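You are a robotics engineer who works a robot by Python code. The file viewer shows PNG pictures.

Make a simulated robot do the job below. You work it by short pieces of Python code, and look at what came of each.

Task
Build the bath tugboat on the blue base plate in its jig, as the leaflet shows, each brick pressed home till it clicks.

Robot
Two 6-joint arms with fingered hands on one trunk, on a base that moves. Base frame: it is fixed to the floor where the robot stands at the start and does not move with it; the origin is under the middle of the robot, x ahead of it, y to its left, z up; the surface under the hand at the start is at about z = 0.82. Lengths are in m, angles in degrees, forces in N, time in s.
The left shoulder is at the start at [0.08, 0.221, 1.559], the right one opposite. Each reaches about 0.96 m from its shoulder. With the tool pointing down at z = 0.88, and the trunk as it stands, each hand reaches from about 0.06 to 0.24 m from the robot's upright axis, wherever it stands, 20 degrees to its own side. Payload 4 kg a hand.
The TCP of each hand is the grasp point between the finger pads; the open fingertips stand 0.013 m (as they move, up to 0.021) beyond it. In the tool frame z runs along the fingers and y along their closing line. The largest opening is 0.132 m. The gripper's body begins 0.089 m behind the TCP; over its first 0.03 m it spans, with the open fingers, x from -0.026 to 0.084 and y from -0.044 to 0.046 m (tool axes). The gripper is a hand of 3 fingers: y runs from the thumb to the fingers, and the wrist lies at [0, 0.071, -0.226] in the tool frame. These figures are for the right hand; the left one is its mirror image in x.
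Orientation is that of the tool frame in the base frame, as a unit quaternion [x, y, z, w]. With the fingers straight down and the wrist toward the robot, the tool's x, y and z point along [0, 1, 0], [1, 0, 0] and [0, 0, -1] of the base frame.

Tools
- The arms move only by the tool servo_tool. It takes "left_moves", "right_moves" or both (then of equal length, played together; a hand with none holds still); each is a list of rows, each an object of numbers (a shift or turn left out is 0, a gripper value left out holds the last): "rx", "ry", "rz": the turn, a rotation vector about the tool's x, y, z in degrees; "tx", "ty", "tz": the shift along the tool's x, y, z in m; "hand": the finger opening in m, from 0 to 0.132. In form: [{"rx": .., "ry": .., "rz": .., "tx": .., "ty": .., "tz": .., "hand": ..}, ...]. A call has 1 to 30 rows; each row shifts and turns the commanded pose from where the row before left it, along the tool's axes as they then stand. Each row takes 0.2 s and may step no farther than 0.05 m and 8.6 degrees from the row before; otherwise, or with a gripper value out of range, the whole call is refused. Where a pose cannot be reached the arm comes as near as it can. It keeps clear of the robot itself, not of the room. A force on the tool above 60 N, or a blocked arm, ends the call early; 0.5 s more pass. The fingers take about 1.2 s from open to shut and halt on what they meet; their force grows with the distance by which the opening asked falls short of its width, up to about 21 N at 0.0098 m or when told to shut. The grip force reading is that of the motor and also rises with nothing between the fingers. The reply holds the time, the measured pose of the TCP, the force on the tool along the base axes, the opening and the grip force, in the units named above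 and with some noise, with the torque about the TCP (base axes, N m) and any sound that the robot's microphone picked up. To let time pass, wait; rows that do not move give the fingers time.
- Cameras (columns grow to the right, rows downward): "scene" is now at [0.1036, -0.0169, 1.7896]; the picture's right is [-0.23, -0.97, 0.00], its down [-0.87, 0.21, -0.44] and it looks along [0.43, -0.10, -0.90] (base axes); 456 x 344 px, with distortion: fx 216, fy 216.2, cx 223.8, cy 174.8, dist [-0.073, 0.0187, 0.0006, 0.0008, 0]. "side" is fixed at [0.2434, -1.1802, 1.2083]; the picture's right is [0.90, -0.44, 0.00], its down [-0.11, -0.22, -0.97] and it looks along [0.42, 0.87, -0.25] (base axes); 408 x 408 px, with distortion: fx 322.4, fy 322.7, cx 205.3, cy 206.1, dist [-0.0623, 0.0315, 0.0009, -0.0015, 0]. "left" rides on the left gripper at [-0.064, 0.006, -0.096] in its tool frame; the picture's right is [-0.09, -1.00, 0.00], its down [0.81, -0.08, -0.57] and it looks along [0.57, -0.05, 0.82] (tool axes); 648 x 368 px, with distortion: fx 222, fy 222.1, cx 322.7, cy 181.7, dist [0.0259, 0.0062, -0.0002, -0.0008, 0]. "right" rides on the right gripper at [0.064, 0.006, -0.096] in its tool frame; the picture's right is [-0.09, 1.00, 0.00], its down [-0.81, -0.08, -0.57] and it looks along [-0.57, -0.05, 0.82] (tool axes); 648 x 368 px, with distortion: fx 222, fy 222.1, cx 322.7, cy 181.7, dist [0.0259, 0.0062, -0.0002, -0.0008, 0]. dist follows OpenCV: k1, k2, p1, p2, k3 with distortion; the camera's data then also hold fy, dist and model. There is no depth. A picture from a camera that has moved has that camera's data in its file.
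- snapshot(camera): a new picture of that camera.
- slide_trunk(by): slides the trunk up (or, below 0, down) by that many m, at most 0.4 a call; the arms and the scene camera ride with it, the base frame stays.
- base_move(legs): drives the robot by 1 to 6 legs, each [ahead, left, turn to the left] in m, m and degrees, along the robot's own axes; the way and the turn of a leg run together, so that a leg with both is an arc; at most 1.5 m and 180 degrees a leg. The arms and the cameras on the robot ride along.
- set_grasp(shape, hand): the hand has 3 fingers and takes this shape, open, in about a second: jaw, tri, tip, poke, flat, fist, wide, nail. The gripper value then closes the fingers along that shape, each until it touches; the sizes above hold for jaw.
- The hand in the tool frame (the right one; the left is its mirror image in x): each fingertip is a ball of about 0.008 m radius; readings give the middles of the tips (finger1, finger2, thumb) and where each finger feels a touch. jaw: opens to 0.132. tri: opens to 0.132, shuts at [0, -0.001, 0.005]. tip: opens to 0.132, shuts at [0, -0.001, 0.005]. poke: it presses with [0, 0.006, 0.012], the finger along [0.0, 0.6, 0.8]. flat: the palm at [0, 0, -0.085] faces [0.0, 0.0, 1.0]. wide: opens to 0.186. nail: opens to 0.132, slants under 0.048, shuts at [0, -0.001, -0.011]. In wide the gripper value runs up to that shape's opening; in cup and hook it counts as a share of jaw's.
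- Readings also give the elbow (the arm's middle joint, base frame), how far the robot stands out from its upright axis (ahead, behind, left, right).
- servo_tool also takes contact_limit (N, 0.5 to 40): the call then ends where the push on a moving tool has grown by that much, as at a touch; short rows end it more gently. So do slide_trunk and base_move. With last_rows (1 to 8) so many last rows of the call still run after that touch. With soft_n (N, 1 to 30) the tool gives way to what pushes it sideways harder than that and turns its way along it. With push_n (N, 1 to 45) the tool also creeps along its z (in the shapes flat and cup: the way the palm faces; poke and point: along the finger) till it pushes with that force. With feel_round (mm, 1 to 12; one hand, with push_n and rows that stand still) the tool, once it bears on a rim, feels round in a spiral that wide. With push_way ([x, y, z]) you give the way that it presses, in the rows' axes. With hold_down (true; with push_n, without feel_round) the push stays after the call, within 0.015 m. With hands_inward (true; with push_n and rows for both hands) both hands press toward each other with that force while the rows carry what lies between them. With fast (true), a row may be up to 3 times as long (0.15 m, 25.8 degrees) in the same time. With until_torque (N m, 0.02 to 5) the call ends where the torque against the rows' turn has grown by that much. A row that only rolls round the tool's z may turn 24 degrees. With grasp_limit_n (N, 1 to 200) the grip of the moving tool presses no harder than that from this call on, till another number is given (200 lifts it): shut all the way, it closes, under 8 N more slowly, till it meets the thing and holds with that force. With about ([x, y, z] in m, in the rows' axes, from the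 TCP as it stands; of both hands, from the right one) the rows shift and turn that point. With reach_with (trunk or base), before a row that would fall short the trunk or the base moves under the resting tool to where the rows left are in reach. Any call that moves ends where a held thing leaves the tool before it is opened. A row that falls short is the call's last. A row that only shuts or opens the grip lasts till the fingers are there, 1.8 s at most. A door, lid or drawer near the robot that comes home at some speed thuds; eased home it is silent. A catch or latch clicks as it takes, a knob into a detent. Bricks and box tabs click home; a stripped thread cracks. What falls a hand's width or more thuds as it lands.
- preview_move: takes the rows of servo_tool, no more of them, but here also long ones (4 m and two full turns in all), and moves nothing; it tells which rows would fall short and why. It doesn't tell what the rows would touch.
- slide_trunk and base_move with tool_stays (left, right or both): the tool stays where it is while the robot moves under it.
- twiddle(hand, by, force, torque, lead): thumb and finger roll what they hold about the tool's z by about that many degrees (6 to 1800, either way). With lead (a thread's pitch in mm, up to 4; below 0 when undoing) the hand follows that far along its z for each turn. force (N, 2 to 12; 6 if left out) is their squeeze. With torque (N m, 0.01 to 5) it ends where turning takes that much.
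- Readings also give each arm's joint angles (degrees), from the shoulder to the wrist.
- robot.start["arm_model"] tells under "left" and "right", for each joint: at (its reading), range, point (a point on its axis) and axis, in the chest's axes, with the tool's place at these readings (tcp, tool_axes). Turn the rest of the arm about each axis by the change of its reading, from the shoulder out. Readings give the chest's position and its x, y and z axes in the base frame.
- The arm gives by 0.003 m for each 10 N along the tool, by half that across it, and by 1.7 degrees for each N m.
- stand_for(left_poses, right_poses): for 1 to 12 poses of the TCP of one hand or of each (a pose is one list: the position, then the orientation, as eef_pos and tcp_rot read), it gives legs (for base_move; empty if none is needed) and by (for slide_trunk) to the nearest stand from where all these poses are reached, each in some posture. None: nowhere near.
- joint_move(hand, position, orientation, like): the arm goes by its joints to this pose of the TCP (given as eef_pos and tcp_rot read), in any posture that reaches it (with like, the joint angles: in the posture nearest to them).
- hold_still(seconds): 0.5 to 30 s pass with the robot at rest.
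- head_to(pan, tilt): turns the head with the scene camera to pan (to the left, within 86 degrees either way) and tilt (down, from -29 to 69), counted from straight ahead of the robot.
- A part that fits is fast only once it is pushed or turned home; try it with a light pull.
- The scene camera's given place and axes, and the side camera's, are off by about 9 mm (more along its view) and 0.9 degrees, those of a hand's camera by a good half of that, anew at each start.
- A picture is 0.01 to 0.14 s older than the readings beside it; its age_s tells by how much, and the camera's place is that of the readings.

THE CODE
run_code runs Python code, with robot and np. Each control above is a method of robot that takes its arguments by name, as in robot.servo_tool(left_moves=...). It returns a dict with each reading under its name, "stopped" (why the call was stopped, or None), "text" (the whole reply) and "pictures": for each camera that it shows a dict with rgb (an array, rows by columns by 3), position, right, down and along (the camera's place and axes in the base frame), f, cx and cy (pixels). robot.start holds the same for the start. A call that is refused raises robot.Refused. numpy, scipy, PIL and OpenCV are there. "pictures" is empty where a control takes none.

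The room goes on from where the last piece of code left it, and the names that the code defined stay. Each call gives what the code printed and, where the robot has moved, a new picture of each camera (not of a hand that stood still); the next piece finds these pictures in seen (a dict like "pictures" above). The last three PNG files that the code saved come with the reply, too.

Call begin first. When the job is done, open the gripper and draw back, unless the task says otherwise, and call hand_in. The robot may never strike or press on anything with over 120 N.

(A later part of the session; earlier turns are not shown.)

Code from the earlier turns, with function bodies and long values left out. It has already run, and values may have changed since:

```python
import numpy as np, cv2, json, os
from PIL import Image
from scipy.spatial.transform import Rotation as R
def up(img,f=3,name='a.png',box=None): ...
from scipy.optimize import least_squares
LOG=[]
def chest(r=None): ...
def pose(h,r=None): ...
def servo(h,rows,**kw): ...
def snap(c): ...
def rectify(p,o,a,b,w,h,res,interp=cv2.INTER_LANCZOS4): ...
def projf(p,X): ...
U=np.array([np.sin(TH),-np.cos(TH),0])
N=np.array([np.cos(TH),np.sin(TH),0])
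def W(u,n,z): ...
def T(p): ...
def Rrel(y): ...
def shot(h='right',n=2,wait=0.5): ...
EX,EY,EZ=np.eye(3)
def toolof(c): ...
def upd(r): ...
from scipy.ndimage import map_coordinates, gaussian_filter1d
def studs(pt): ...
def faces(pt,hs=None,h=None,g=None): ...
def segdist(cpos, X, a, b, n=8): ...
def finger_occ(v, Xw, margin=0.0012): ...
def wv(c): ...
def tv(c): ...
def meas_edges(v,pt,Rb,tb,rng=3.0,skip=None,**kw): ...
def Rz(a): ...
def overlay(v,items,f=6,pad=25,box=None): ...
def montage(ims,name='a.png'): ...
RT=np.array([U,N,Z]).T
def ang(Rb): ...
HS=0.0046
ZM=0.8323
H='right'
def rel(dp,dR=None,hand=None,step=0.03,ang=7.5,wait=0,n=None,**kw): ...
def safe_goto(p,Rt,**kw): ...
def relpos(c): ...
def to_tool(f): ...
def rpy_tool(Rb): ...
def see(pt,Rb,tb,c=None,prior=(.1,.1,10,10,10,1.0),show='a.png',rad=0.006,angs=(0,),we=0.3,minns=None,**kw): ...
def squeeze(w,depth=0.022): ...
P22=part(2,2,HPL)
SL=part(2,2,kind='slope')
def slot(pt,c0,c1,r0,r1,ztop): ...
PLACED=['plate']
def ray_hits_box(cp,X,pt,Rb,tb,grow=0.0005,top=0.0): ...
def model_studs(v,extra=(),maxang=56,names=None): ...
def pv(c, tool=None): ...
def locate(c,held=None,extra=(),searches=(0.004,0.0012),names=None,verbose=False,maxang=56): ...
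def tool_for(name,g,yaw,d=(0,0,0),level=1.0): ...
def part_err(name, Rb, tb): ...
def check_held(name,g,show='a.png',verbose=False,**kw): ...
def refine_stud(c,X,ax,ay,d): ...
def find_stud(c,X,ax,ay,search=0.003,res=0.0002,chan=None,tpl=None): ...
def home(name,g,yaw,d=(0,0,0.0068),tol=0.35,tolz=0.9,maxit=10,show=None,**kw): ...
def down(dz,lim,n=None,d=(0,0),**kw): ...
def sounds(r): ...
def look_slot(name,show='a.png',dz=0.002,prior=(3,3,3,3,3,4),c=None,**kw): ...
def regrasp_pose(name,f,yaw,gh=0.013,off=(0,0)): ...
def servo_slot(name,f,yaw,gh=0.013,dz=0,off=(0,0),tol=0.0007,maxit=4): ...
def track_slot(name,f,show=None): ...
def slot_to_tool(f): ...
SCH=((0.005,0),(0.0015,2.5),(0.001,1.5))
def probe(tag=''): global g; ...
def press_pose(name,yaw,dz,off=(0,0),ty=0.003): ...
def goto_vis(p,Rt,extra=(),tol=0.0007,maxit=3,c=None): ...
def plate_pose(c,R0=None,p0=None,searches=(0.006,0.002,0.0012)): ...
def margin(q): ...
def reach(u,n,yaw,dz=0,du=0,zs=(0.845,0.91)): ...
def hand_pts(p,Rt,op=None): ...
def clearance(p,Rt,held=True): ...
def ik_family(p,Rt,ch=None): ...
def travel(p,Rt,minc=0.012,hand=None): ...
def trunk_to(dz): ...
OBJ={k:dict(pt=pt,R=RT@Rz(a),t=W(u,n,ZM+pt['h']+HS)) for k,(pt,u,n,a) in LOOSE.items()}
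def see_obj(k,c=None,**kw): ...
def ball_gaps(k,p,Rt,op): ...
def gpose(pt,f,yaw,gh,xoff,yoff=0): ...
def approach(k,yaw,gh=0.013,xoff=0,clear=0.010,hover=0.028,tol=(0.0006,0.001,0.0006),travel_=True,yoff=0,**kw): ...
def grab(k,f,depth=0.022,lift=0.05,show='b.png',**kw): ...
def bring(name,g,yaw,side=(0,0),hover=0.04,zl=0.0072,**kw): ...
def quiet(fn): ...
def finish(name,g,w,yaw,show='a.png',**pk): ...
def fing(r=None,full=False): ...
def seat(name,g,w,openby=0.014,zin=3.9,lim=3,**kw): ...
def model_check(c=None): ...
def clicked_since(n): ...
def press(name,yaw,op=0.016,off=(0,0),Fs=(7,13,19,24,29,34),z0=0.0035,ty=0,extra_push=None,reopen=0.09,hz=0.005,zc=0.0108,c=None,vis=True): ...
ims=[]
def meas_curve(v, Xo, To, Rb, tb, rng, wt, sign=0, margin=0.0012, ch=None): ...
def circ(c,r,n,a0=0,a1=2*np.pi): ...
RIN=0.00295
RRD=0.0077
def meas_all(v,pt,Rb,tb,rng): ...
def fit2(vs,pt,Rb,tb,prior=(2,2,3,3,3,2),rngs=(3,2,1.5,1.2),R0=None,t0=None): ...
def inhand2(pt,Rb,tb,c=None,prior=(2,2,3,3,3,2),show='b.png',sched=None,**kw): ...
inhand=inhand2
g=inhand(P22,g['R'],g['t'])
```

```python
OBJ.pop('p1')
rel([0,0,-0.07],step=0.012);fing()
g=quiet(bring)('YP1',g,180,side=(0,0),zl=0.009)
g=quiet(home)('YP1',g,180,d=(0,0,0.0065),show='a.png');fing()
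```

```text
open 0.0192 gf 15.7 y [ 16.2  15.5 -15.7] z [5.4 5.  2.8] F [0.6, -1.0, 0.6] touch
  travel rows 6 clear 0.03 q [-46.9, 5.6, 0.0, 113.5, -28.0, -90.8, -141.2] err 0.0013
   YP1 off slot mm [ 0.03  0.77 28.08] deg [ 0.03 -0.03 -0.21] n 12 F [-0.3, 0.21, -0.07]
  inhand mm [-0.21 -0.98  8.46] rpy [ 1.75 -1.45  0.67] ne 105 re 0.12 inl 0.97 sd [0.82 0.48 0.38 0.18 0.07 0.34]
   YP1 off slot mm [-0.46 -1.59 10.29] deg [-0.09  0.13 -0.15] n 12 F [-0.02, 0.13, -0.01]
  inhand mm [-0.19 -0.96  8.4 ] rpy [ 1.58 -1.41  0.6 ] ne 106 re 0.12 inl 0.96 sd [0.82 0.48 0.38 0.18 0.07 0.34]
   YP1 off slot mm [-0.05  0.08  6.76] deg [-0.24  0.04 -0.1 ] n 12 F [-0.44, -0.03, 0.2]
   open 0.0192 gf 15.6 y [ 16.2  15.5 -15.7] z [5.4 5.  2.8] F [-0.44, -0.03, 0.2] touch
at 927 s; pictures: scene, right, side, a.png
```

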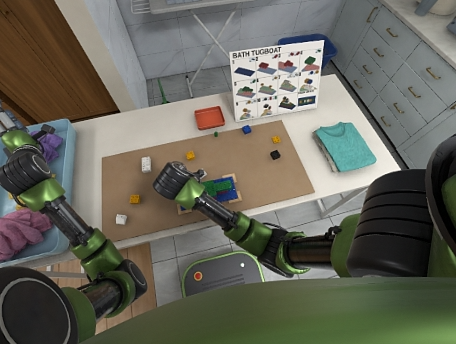

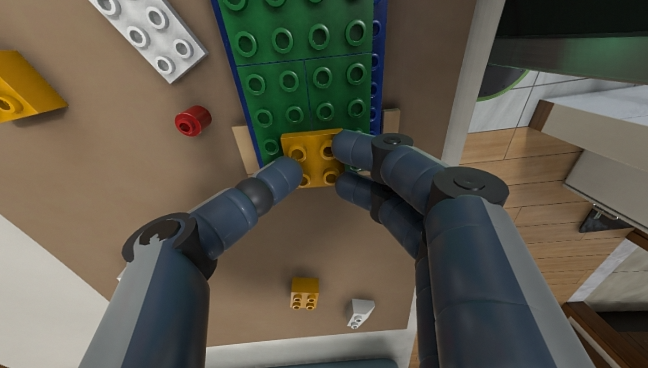

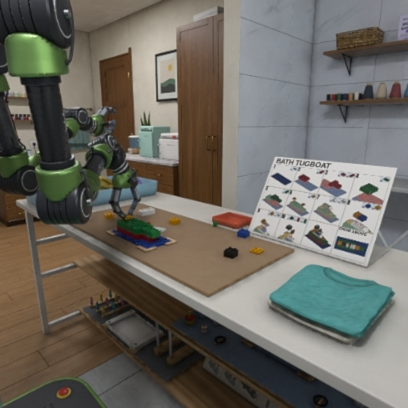

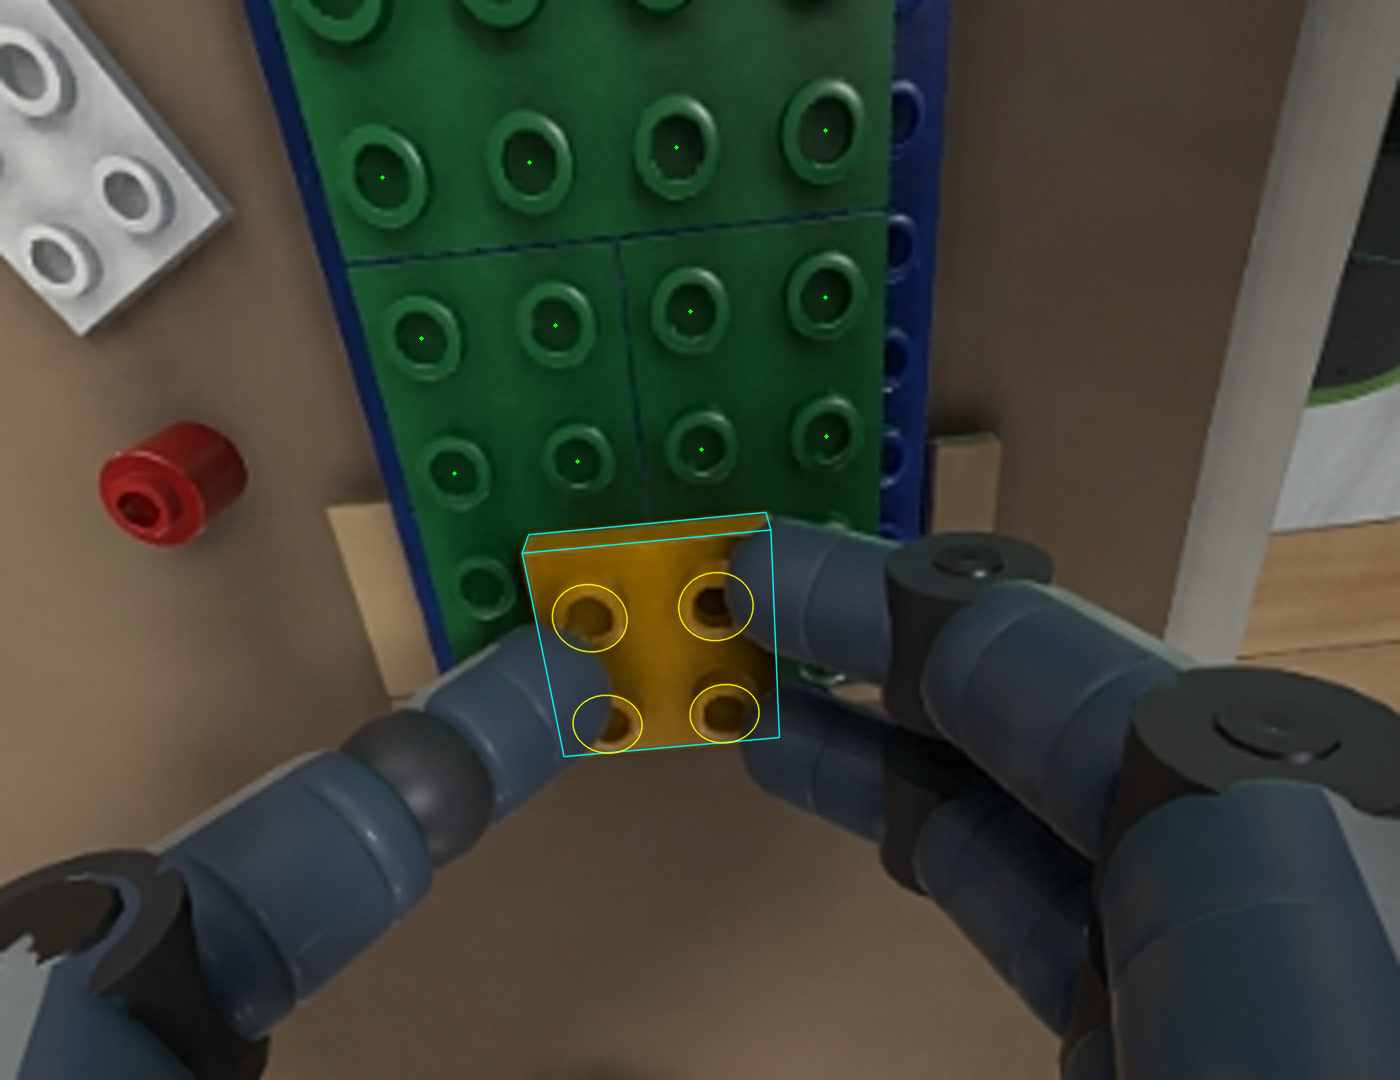

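```python
g,f=finish('YP1',g,0.028,180,op=0.004,zc=0.012,Fs=(6,11,16,21,26))
if f: model_check(f['c'])
```

```text
down 0.0042586031605569025 F [0.0, 0.5, -0.9] z 0.9004 stop
  inhand mm [-0.16 -0.8   8.38] rpy [ 1.71 -1.66  0.53] ne 105 re 0.12 inl 0.98 sd [0.84 0.49 0.4  0.18 0.07 0.36]
   YP1 off slot mm [0.83 0.49 4.53] deg [-0.16  0.36  0.01] n 12 F [0.13, -0.05, -0.18]
   open 0.0189 gf 15.2 y [ 16.2  15.5 -15.7] z [5.4 5.  2.8] F [0.13, -0.05, -0.18] touch
  down 0.0008 F [0.3, -0.3, 2.3] z 0.9002 free
  inhand mm [-0.1  -0.81  8.28] rpy [ 1.78 -1.81  0.53] ne 104 re 0.11 inl 0.96 sd [0.84 0.48 0.39 0.18 0.07 0.36]
   YP1 off slot mm [0.85 0.56 4.65] deg [ 0.04  0.6  -0.02] n 12 F [0.37, -0.34, 1.76]
   open 0.0189 gf 15.4 y [ 16.2  15.5 -15.7] z [5.4 5.  2.8] F [0.37, -0.34, 1.76] touch
  down 0.0008 F [1.8, -0.2, 2.3] z 0.8993 free
  inhand mm [-0.12 -0.87  8.32] rpy [ 2.15 -1.82  0.72] ne 107 re 0.11 inl 0.99 sd [0.82 0.48 0.38 0.17 0.07 0.33]
   YP1 off slot mm [-0.3   0.24  3.32] deg [ 0.39  0.5  -0.31] n 12 F [1.71, -0.61, 2.46]
   open 0.0189 gf 14.8 y [ 16.2  15.5 -15.7] z [5.4 5.  2.8] F [1.71, -0.61, 2.46] touch
   YP1 lies mm [-0.06 -0.07  3.71] deg [-1.65  0.32  0.04] ns 4 ne 96 rs 0.09 nloc 13
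  at [ 0.24  0.65 -0.17] True
  push 6  z 5.1 F [-0.63 -0.72  4.56] open 0.0039 gf 0.1 
  push 11  z 4.9 F [-0.71 -1.69 10.47] open 0.0041 gf 0.0 
   SOUND 943.1 heard click
  push 16 click z 2.4 F [-0.92 -0.46 15.35] open 0.0039 gf 0.1 
   open 0.0044 gf 0.0 y [ 10.8   9.8 -10.2] z [5.3 5.1 4.2] F [-0.6, 0.8, 7.8] touch
   YP1 lies mm [ 0.01 -0.09  0.34] deg [-0.45  0.73  0.43] ns 4 ne 100 rs 0.07 nloc 16
YP1 clicked
  model shift mm [-0.6  0.8 -0.3] rot [0.28 0.23 0.06] n 20 med 0.1
at 948 s; pictures: scene, right, side, a.png
```

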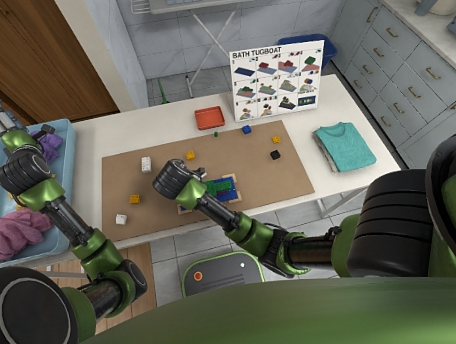

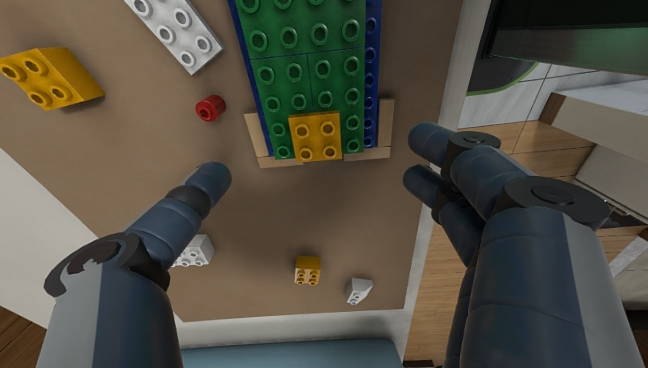

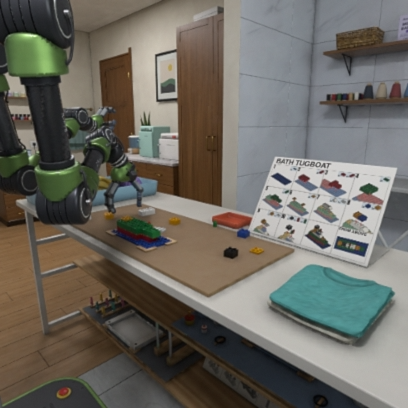

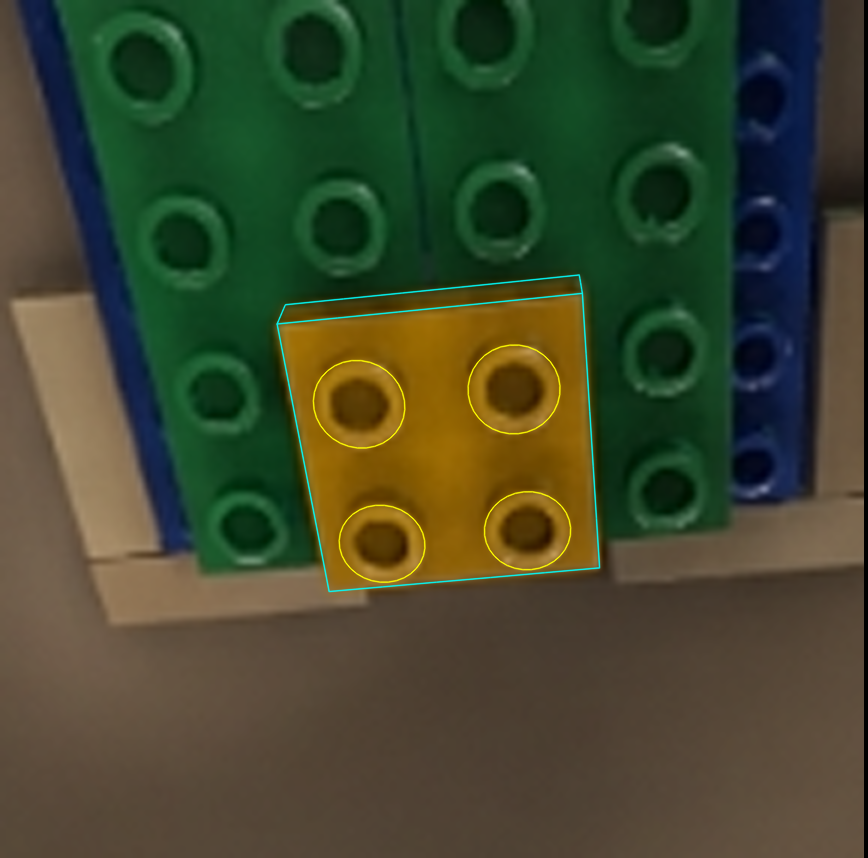

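```python
def grab_flat(k,f,lift=0.06,show='b.png'):
    pt=OBJ[k]['pt'];Rb,tb=to_tool(f);g=dict(R=Rb,t=tb)
    servo(H,[{'hand':o} for o in (0.034,0.030,0.026,0.022,0.018,0.012)]+[{},{}]);fing()
    for i in range(7):
        r=rel([0,0,-0.0017],n=2,wait=1);fing()
        g=inhand(pt,g['R'],g['t']+[0,0,0.001*(r['right_grip_force']<10)],show=None);p,Rt=toolof(g['c']);hb=(p+Rt@g['t'])[2]-HS-pt['h']-ZM;print('   over mat',round(hb*1000,1))
        if r['stopped'] or hb>0.002: break
    if r['stopped'] or hb<0.002 or r['right_grip_force']<8: montage([overlay(tv(g['c']),[(pt,g['R'],g['t'])],7,35)],show);raise Exception('not held')
    rel([0,0,-lift],step=0.01);g=inhand(pt,g['R'],g['t'],show=show);fing();OBJ.pop(k);return g
rel([0,0,-0.03])
f=quiet(approach)('p2',92,gh=0.012,tol=(0.0006,0.0008,0.0007))
g=grab_flat('p2',f)
```

```text
travel rows 17 clear 0.026 q [8.5, 22.6, 0.0, 83.9, -39.6, -96.0, -108.4] err 0.0017
  yaw 92.0 w 0.032 gaps {}
  err mm [-0.53  0.48 27.7 ] deg [0.27 0.03 0.33]
  see [0.6707 0.5929 0.8425] ang 2.01 ns 4 ne 96 rs 0.1 re 0.26
  err mm [-0.59 -0.55  0.7 ] deg [-0.16 -0.17 -0.26]
   open 0.0208 gf 4.8 y [ 16.8  17.2 -15.8] z [4.1 3.6 2.6] F [0.03, 0.3, 1.14] touch
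   open 0.0197 gf 11.7 y [ 16.4  16.  -15.8] z [3.2 5.6 2.6] F [-0.1, 0.2, 0.5] touch
  inhand mm [-0.72 -0.97  9.04] rpy [  0.48  -1.27 -89.8 ] ne 105 re 0.15 inl 1.0 sd [0.84 0.48 0.39 0.19 0.08 0.37]
   over mat -0.8
   open 0.0192 gf 15.1 y [ 16.2  16.  -15.8] z [5.2 5.6 2.6] F [-0.4, 0.1, -0.2] touch
  inhand mm [-0.79 -0.95  9.22] rpy [  0.77  -1.55 -89.69] ne 105 re 0.14 inl 0.97 sd [0.86 0.48 0.39 0.19 0.07 0.36]
   over mat 0.4
   open 0.0192 gf 14.8 y [ 16.2  16.  -15.8] z [5.2 5.6 2.6] F [0.7, 0.6, 0.6] touch
  inhand mm [-0.81 -0.95  9.27] rpy [  0.88  -1.61 -89.68] ne 105 re 0.15 inl 0.98 sd [0.86 0.48 0.4  0.19 0.08 0.36]
   over mat 2.2
  inhand mm [-0.8  -0.93  9.26] rpy [  0.93  -1.59 -89.57] ne 103 re 0.14 inl 0.95 sd [0.83 0.48 0.39 0.19 0.07 0.36]
   open 0.0192 gf 15.8 y [ 16.2  16.  -15.8] z [5.2 5.6 2.6] F [0.16, -0.36, -0.1] touch
at 967 s; pictures: scene, right, side, b.png
```

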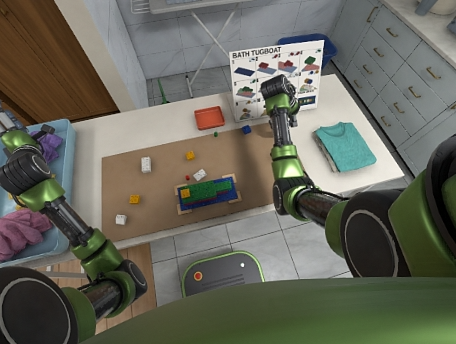

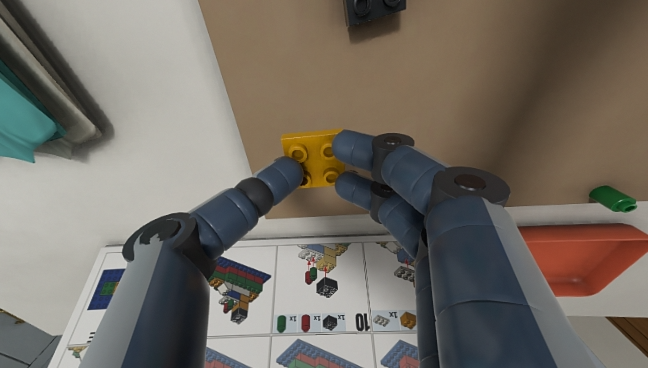

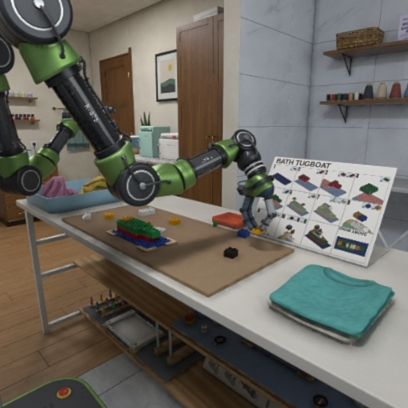

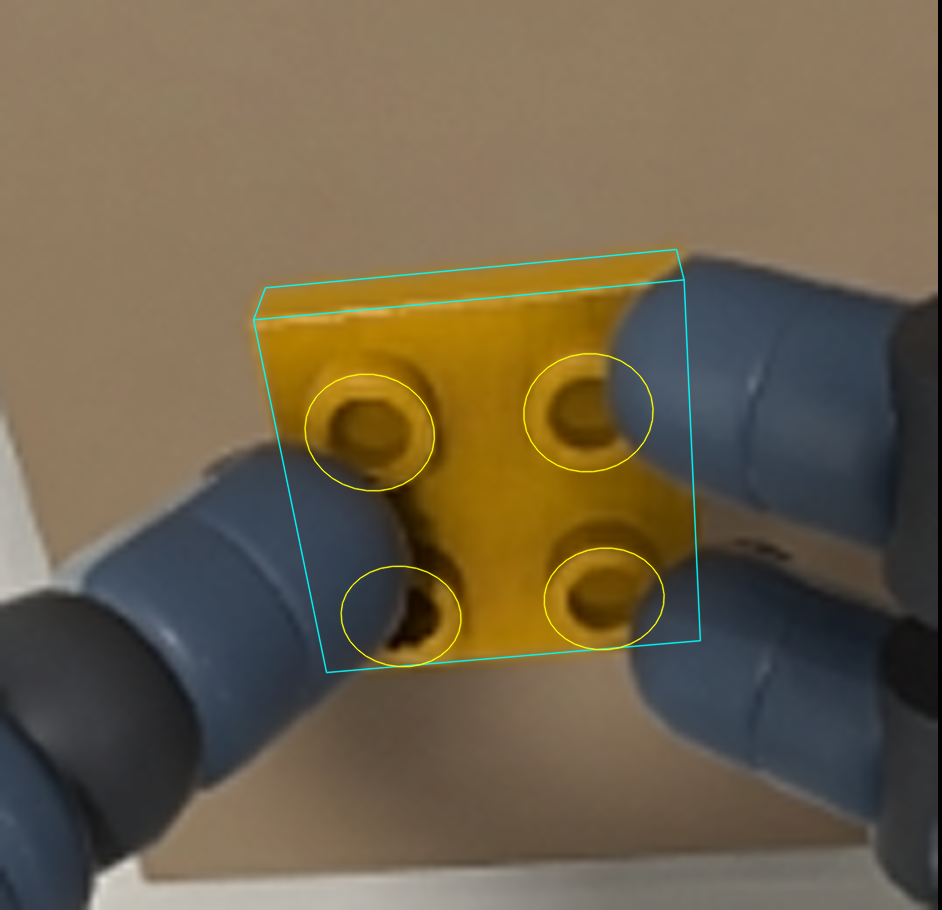

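```python
rel([0,0,-0.02]);travel(W(0.42,0.44,0.95),Rrel(165));fing()
g=quiet(bring)('YP2',g,180,side=(0,0),zl=0.009)
g=quiet(home)('YP2',g,180,d=(0,0,0.0065),show='a.png');fing()
```

```text
travel rows 12 clear 0.036 q [-21.9, -4.9, 0.0, 127.4, -22.5, -88.9, -149.9] err 0.0016
   open 0.0192 gf 15.0 y [ 16.2  16.  -15.8] z [5.2 5.6 2.6] F [-0.4, 0.6, 0.1] touch
  travel rows 4 clear 0.033 q [-30.7, -6.5, 0.0, 126.7, -20.1, -85.9, -154.5] err 0.0012
   YP2 off slot mm [-0.02 -0.04 27.92] deg [0.26 0.03 0.08] n 39 F [-0.02, -0.12, -0.05]
  inhand mm [-0.52 -0.74  8.64] rpy [  2.24  -1.4  -89.21] ne 106 re 0.17 inl 0.93 sd [0.87 0.49 0.4  0.19 0.07 0.36]
   YP2 off slot mm [ 0.3  -2.    8.79] deg [-0.17  0.21  0.07] n 35 F [-0.25, 0.14, 0.32]
  inhand mm [-0.51 -0.74  8.63] rpy [  2.11  -1.38 -89.23] ne 105 re 0.17 inl 0.95 sd [0.86 0.5  0.4  0.19 0.07 0.37]
   YP2 off slot mm [-0.09  0.03  6.18] deg [-0.3   0.16  0.09] n 35 F [-0.07, -0.15, 0.35]
   open 0.0192 gf 15.8 y [ 16.2  16.  -15.8] z [5.2 5.6 2.6] F [-0.07, -0.15, 0.35] touch
at 979 s; pictures: scene, right, side, a.png
```

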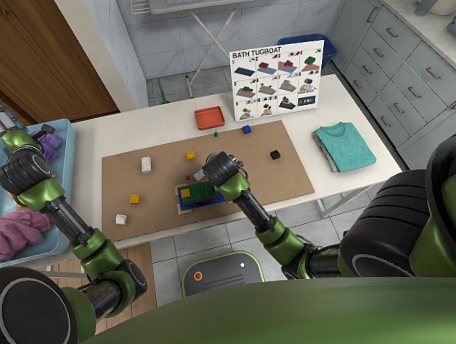

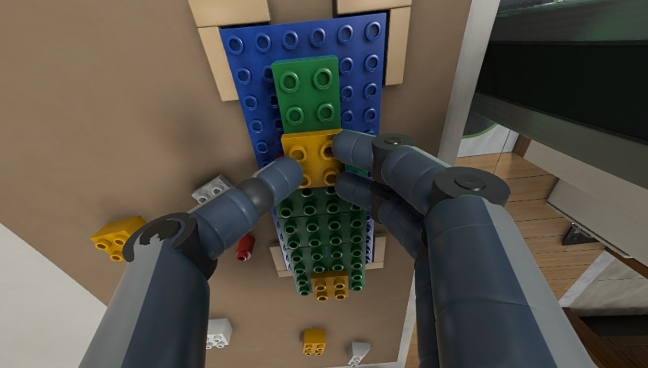

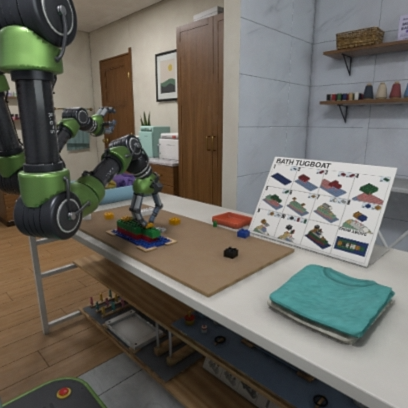

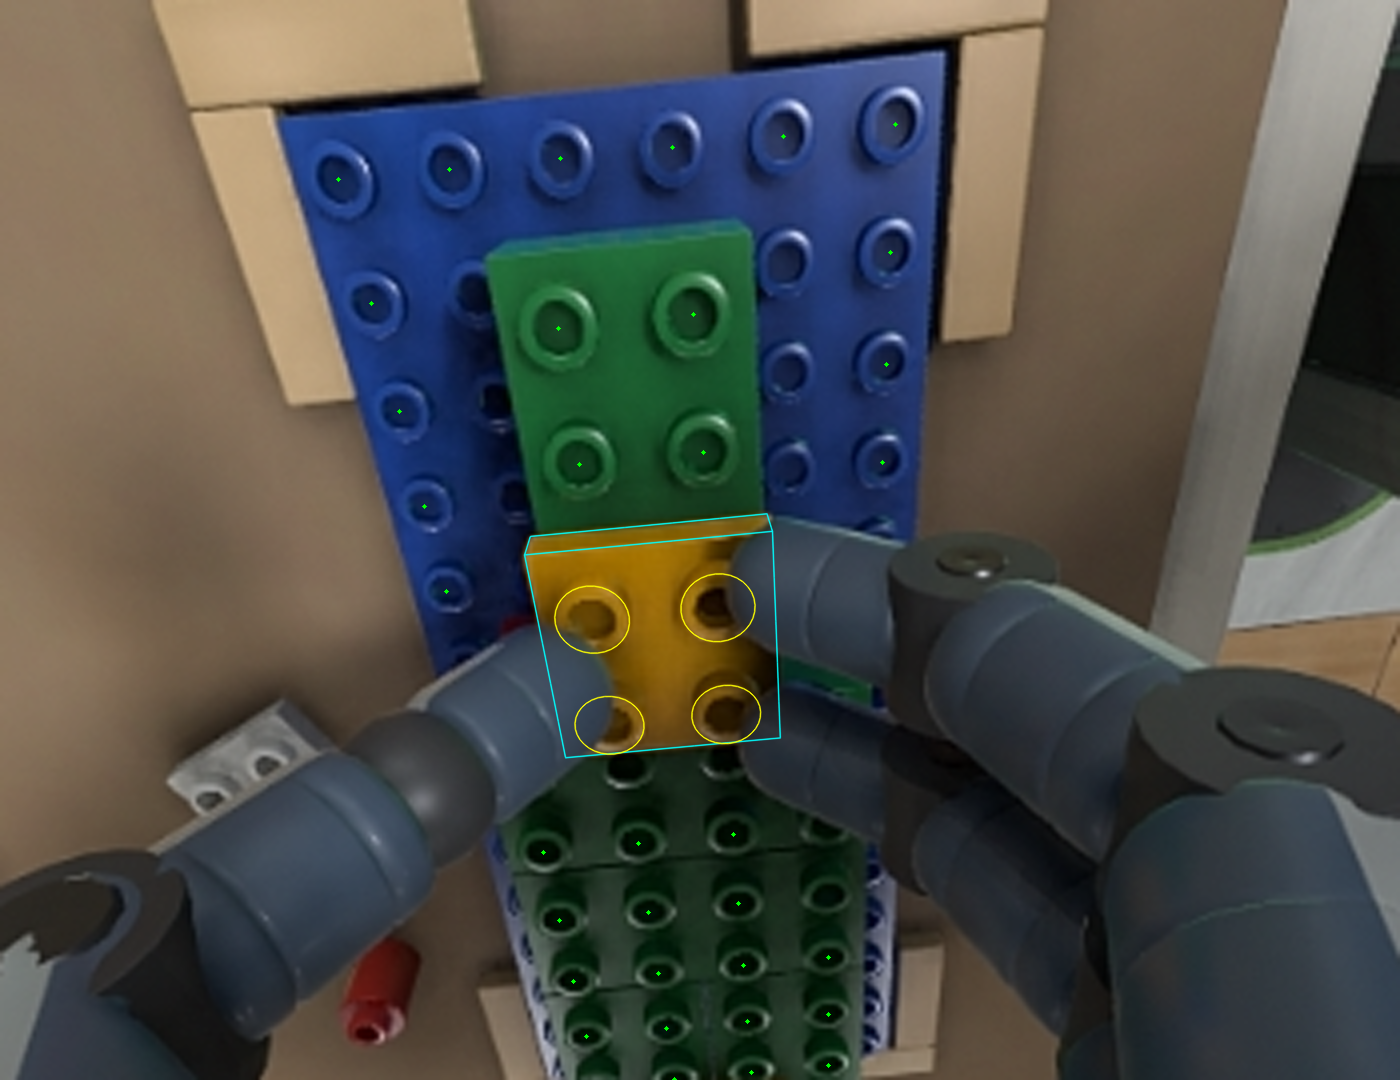

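```python
g,f=finish('YP2',g,0.028,180,op=0.004,zc=0.012,Fs=(6,11,16,21,26),show=None)
if 'YP2' in PLACED:
    model_check(f['c']);rel([0,0,-0.03])
    travel(W(0.25,0.43,0.96),Rrel(175))
    r=upd(robot.base_move(legs=[[0,0.05,0]],tool_stays='right'));print(r['robot x, y, heading'],r['stopped'])
    travel(W(-0.015,0.39,0.895),Rrel(160),hand=0.07);c=shot()
    up(c['rgb'],7,'a.png',(230,70,410,210))
    Image.fromarray(rectify(wv(c),W(-0.06,0.43,0.856),U,-N,0.08,0.08,0.0001)).save('b.png')
```

```text
down 0.003677096663383237 F [0.6, -0.2, 1.3] z 0.9004 free
  inhand mm [-0.46 -0.6   8.52] rpy [  2.1   -1.67 -89.37] ne 105 re 0.15 inl 0.95 sd [0.85 0.48 0.41 0.19 0.08 0.36]
   YP2 off slot mm [0.44 0.39 4.17] deg [-0.29  0.52  0.23] n 35 F [-0.08, -0.1, 1.47]
   open 0.0192 gf 15.7 y [ 16.2  16.  -15.8] z [5.2 5.6 2.6] F [-0.08, -0.1, 1.47] touch
  down 0.0008 F [-0.4, 0.1, 2.3] z 0.899 free
  inhand mm [-0.47 -0.55  8.56] rpy [  2.21  -1.68 -89.39] ne 106 re 0.16 inl 0.96 sd [0.85 0.48 0.41 0.19 0.08 0.37]
   YP2 off slot mm [-0.39  0.28  3.18] deg [-0.21  0.48  0.2 ] n 35 F [-0.26, -0.29, 1.51]
   open 0.0192 gf 15.6 y [ 16.2  16.  -15.8] z [5.2 5.6 2.6] F [-0.26, -0.29, 1.51] touch
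   YP2 lies mm [-0.17 -0.01  3.5 ] deg [-1.51  0.45  0.06] ns 4 ne 96 rs 0.1 nloc 38
  at [-0.17 -0.12 -0.31] True
  push 6  z 4.8 F [ 0.08 -0.24  3.82] open 0.0053 gf 0.0 
  push 11  z 2.3 F [-1.04 -0.88  9.03] open 0.0039 gf 0.1 
  push 16  z 2.1 F [-1.61 -2.26 15.87] open 0.0037 gf 0.1 
   SOUND 996.4 heard click
  push 21 click z 2.8 F [-0.83 -2.53 20.55] open 0.0034 gf 0.0 
   open 0.0041 gf 0.0 y [ 11.3  11.  -10.6] z [5.3 5.1 4.1] F [1.7, 2.4, 7.1] touch
   YP2 lies mm [-0.14  0.04  0.13] deg [-0.17  0.76 -0.07] ns 4 ne 100 rs 0.11 nloc 49
YP2 clicked
  model shift mm [-0.3  1.9 -0.1] rot [-0.09 -0.05 -0.04] n 53 med 0.15
  travel rows 5 clear 0.045 q [-44.7, 7.1, 0.0, 115.4, -29.3, -93.4, -139.9] err 0.0015
[0.0741, -0.2347, 18.2] None
  travel rows 10 clear 0.016 q [-61.2, 26.5, 0.0, 76.4, -38.3, -93.6, -106.5] err 0.0321
at 1010 s; pictures: scene, right, left, side, a.png, b.png
```

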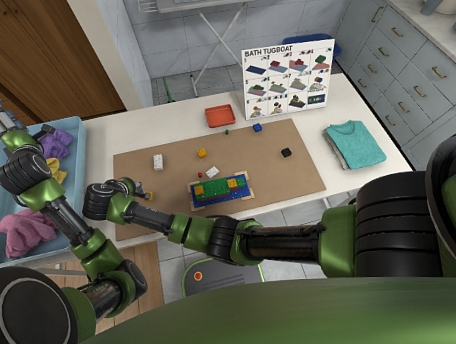

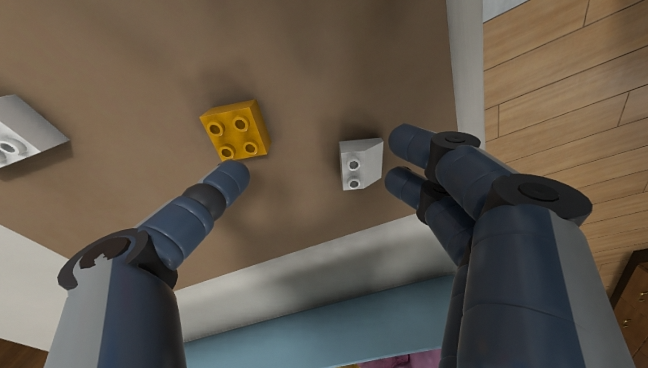

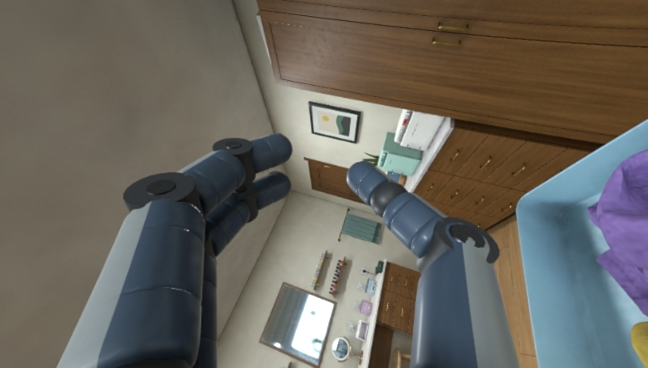

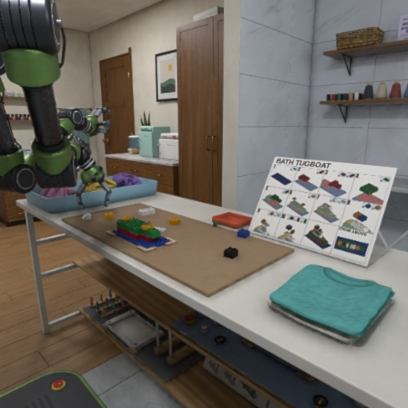

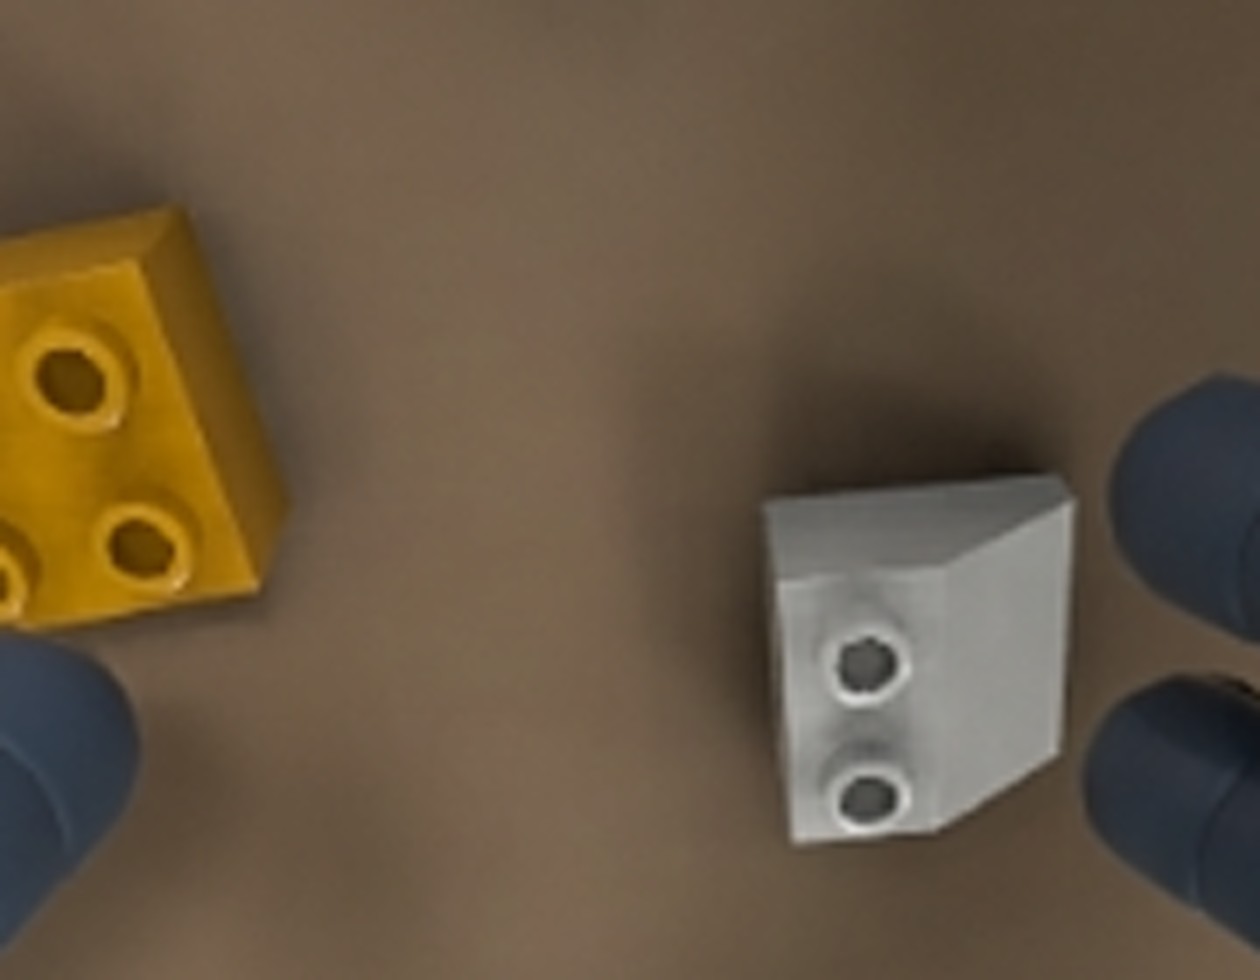

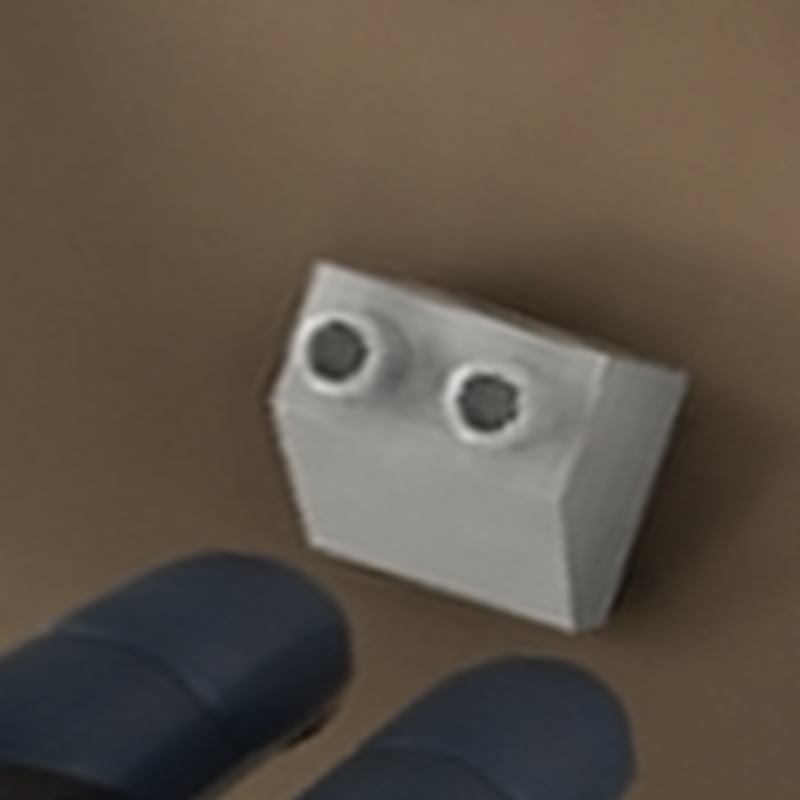

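```python
print(LOG[-2]['text'][-600:])
t0=W(-0.0188,0.3922,0.856)+RT@Rz(-109)@np.array([0.008,0,0])
for lip in (0.004,0.005,0.006,0.0064,0.007):
    SL['lip']=lip;f=fit2([wv(c)],SL,RT@Rz(-109),t0,prior=(.1,.1,5,5,5,0.5));print(lip,T(f['t']),ang(f['R']),f['re'],f['inl'])
SL['lip']=0.005;f=fit2([wv(c)],SL,RT@Rz(-109),t0,prior=(.1,.1,5,5,5,0.5));OBJ['ws'].update(R=RT@Rz(ang(f['R'])),t=f['t'])
montage([overlay(wv(c),[(SL,f['R'],f['t'])],12,15)])
def reach(u,n,yaw,dz,us,zs=(0.845,0.91)):
    cp,cR=chest();sh=T(cp+cR@np.array([0.074,-0.22,0]));ch=(np.array([cp[0],cp[1],1.558+dz])+U*(us-sh[0]),cR);m=99
    for z in zs:
        q,e=ik_family(W(u,n,z),Rrel(yaw),ch);m=min(m,margin(q) if e<1 else -1)
    return round(m),round(q[0])
for us in (0.2,0.1,0.05,0.0): print(us,[reach(-0.021,0.385,71,dz,us) for dz in (0.02,-0.05,-0.1)])
print('w4',[[reach(0.089,0.603,y,dz,us) for y in (90,-90) for dz in (-0.1,-0.18)] for us in (0.47,0.3,0.1)])
```

```text
ght_joint angles: [-61.2, 26.5, 0.0, 76.4, -38.3, -93.6, -106.5]
right_elbow: [0.2592, -0.2214, 1.0844]
right hand out of reach, approached as far as the arm can: row 1 (row 1: the arm would meet the other arm; short by 0.033 m and 2.0 degrees)
right joints allow a turn about the tool's z of: [0.0, -60.0]
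trunk travel left (down, up): [-0.654, 0.186]
robot x, y, heading: [0.0741, -0.2348, 18.2]
stands out: [0.635, 0.29, 0.489, 0.316]
chest position: [0.0779, -0.2319, 1.4021]
chest axes: [[0.9495, 0.3139, -0.0018], [-0.3139, 0.9495, -0.0017], [0.0012, 0.0022, 1.0]]
head pan, tilt: [-13.5, 63.4]
0.004 [-0.0216  0.3844  0.856 ] -108.56984483256785 0.366511052018864 0.7066666666666667
0.005 [-0.0216  0.3845  0.8561] -108.63280932514535 0.3041271432557608 0.8050314465408805
0.006 [-0.0217  0.3846  0.8559] -108.64178791232844 0.2079672216253672 0.8782051282051282
0.0064 [-0.0217  0.3846  0.8558] -108.62009513931369 0.17894940326674985 0.8903225806451613
0.007 [-0.0218  0.3847  0.8556] -108.55736648890294 0.1442658575136976 0.896774193548387
0.2 [(-1, -41), (-1, -40), (-1, -39)]
0.1 [(1, -30), (-1, -28), (-1, -27)]
0.05 [(4, -23), (-1, -22), (-1, -20)]
0.0 [(8, -15), (-1, -15), (-1, -13)]
w4 [[(-1, -41), (-1, -41), (-1, -31), (36, -31)], [(9, -28), (-1, -28), (30, -15), (21, -15)], [(14, -9), (5, -9), (16, 6), (6, 6)]]
at 1010 s; pictures: a.png
```

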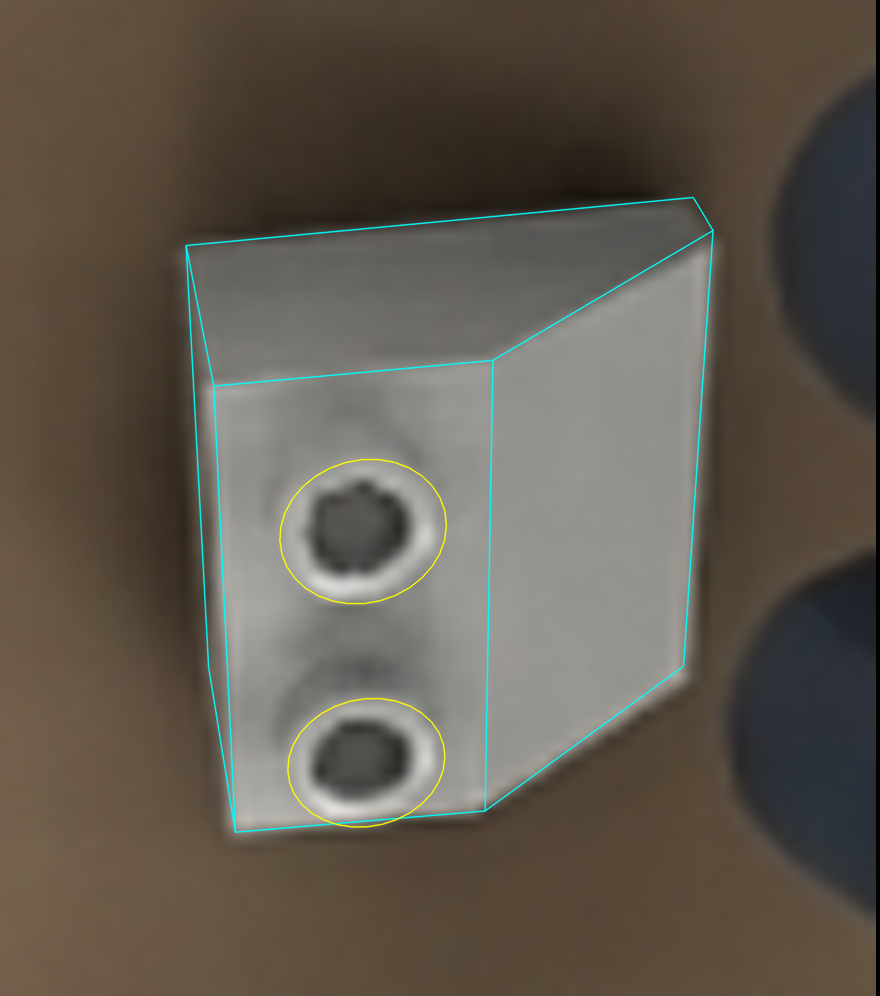

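```python
SL['lip']=0.0064
safe_goto(W(0.10,0.42,0.96),Rrel(160));travel(W(0.30,0.45,0.97),Rrel(150));trunk_to(0.02)
r=upd(robot.head_to(pan=50,tilt=50));up(snap('scene')['rgb'],3,'a.png')
r=upd(robot.head_to(pan=-13.5,tilt=63.4))
```

```text
travel rows 8 clear 0.053 q [-33.5, 4.5, 0.0, 120.5, -35.9, -101.5, -131.5] err 0.0007
  trunk [0.081, -0.234, 1.5787] None [0.2993 0.4499 0.9695]
at 1021 s; pictures: scene, right, left, side, a.png
```

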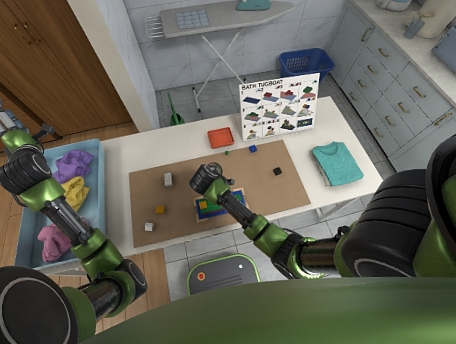

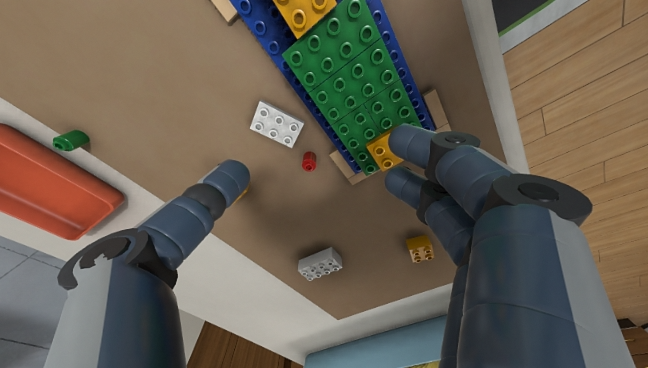

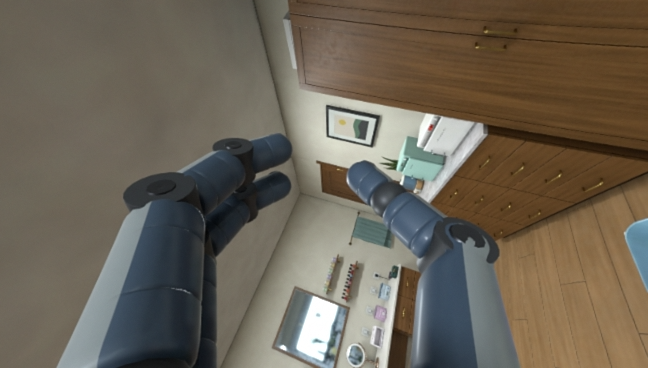

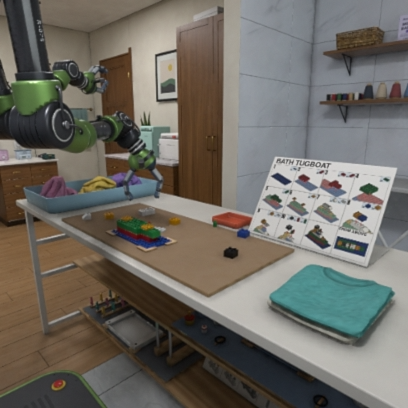

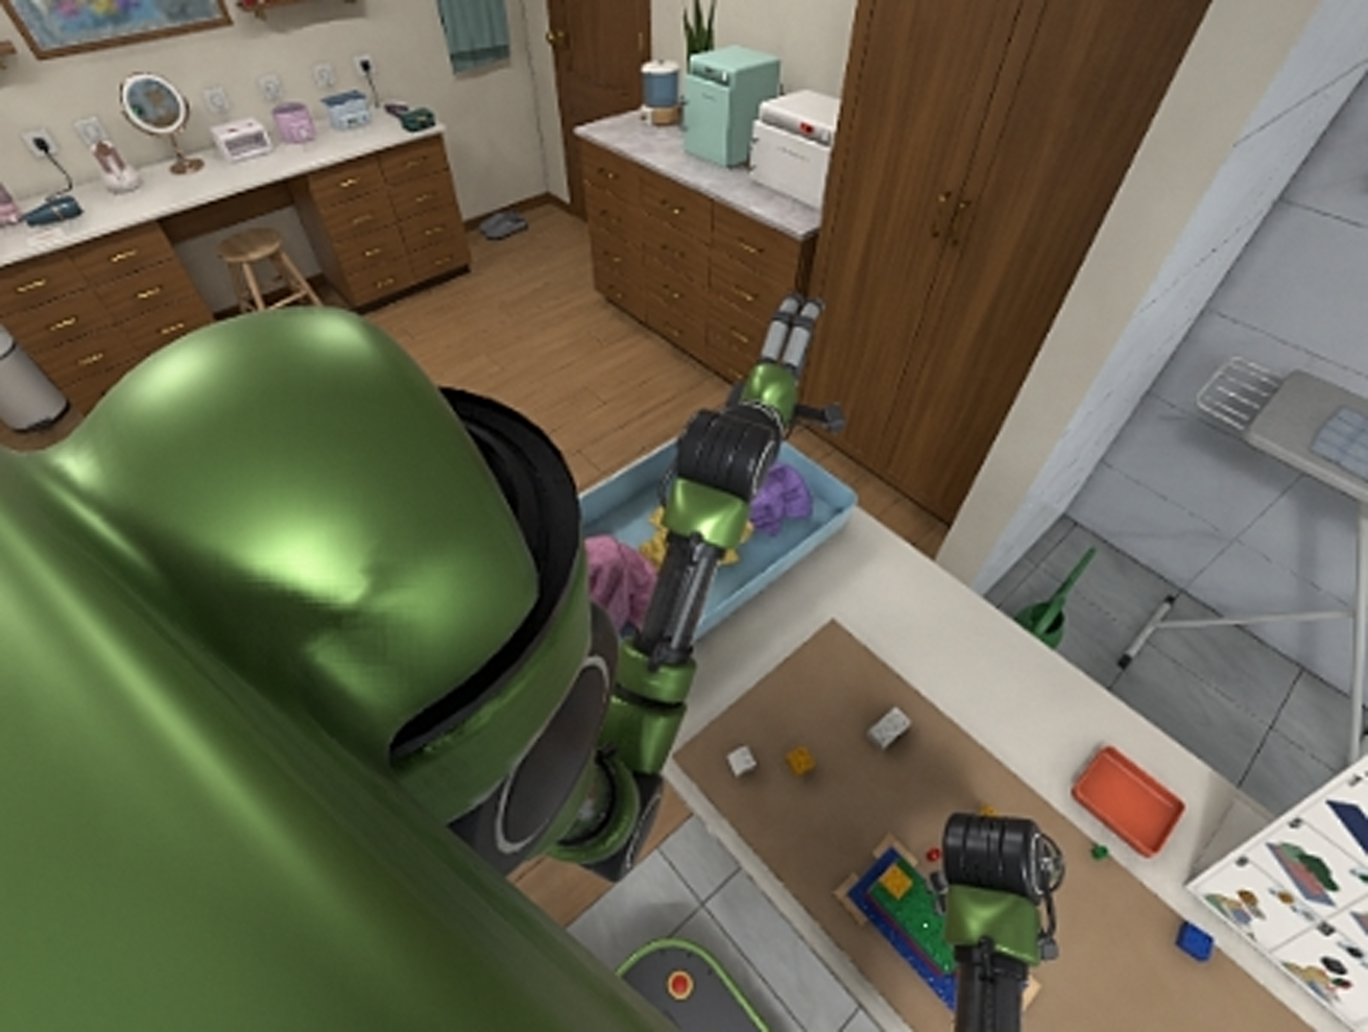

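```python
r=upd(robot.base_move(legs=[[0,0.47,0]]));print(r['stopped'],r.get('base position'),[k for k in r if 'base' in k])
cp,cR=chest();print('shoulder',T(cp+cR@np.array([0.074,-0.22,0])),T(pose(H)[0]))
us=T(cp+cR@np.array([0.074,-0.22,0]))[0]
for y in (71,):
    print(y,reach(-0.0217,0.3846,y,0.02,us))
print(r['text'][:1500])
```

```text
None None []
shoulder [-0.0128  0.0762  1.5781] [-0.1772  0.4533  0.97  ]
71 (9, -14)
time: 1024.2
left_eef_pos: [0.3644, 0.8534, 1.4112]
left_tcp_rot: [0.235, 0.537, 0.742, 0.325]
left_force: [-0.7, 0.7, 0.7]
left_torque: [0.03, -0.01, -0.02]
left_opening: 0.0298
left_grip_force: 0.1
left_shape: jaw
left_fingertips: [[-0.0121, 0.0239, 0.0054], [0.0126, 0.0228, 0.0048], [-0.0011, -0.0243, 0.0039]]
left_joint angles: [25.0, 4.3, 0.0, 127.9, 0.1, -63.9, -0.1]
left_elbow: [-0.0164, 0.5001, 1.209]
right_eef_pos: [0.3736, 0.3119, 0.97]
right_tcp_rot: [-0.631, 0.776, -0.001, 0.0]
right_force: [0.2, 0.6, -0.3]
right_torque: [0.0, 0.0, 0.01]
right_opening: 0.0698
right_grip_force: 0.2
right_shape: jaw
right_fingertips: [[0.0122, 0.0421, 0.0046], [-0.0124, 0.043, 0.0046], [0.0004, -0.0436, 0.004]]
right_joint angles: [-33.6, -1.9, 0.0, 97.2, -36.1, -77.5, -114.3]
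right_elbow: [0.086, 0.0586, 1.2005]
trunk travel left (down, up): [-0.831, 0.009]
robot x, y, heading: [-0.0708, 0.2209, 18.0]
stands out: [0.635, 0.29, 0.489, 0.318]
chest position: [-0.0699, 0.2229, 1.5779]
chest axes: [[0.9515, 0.3078, -0.0018], [-0.3078, 0.9515, -0.0015], [0.0012, 0.002, 1.0]]
head pan, tilt: [-13.4, 63.5]
at 1024 s; pictures: scene, right, left, side
```

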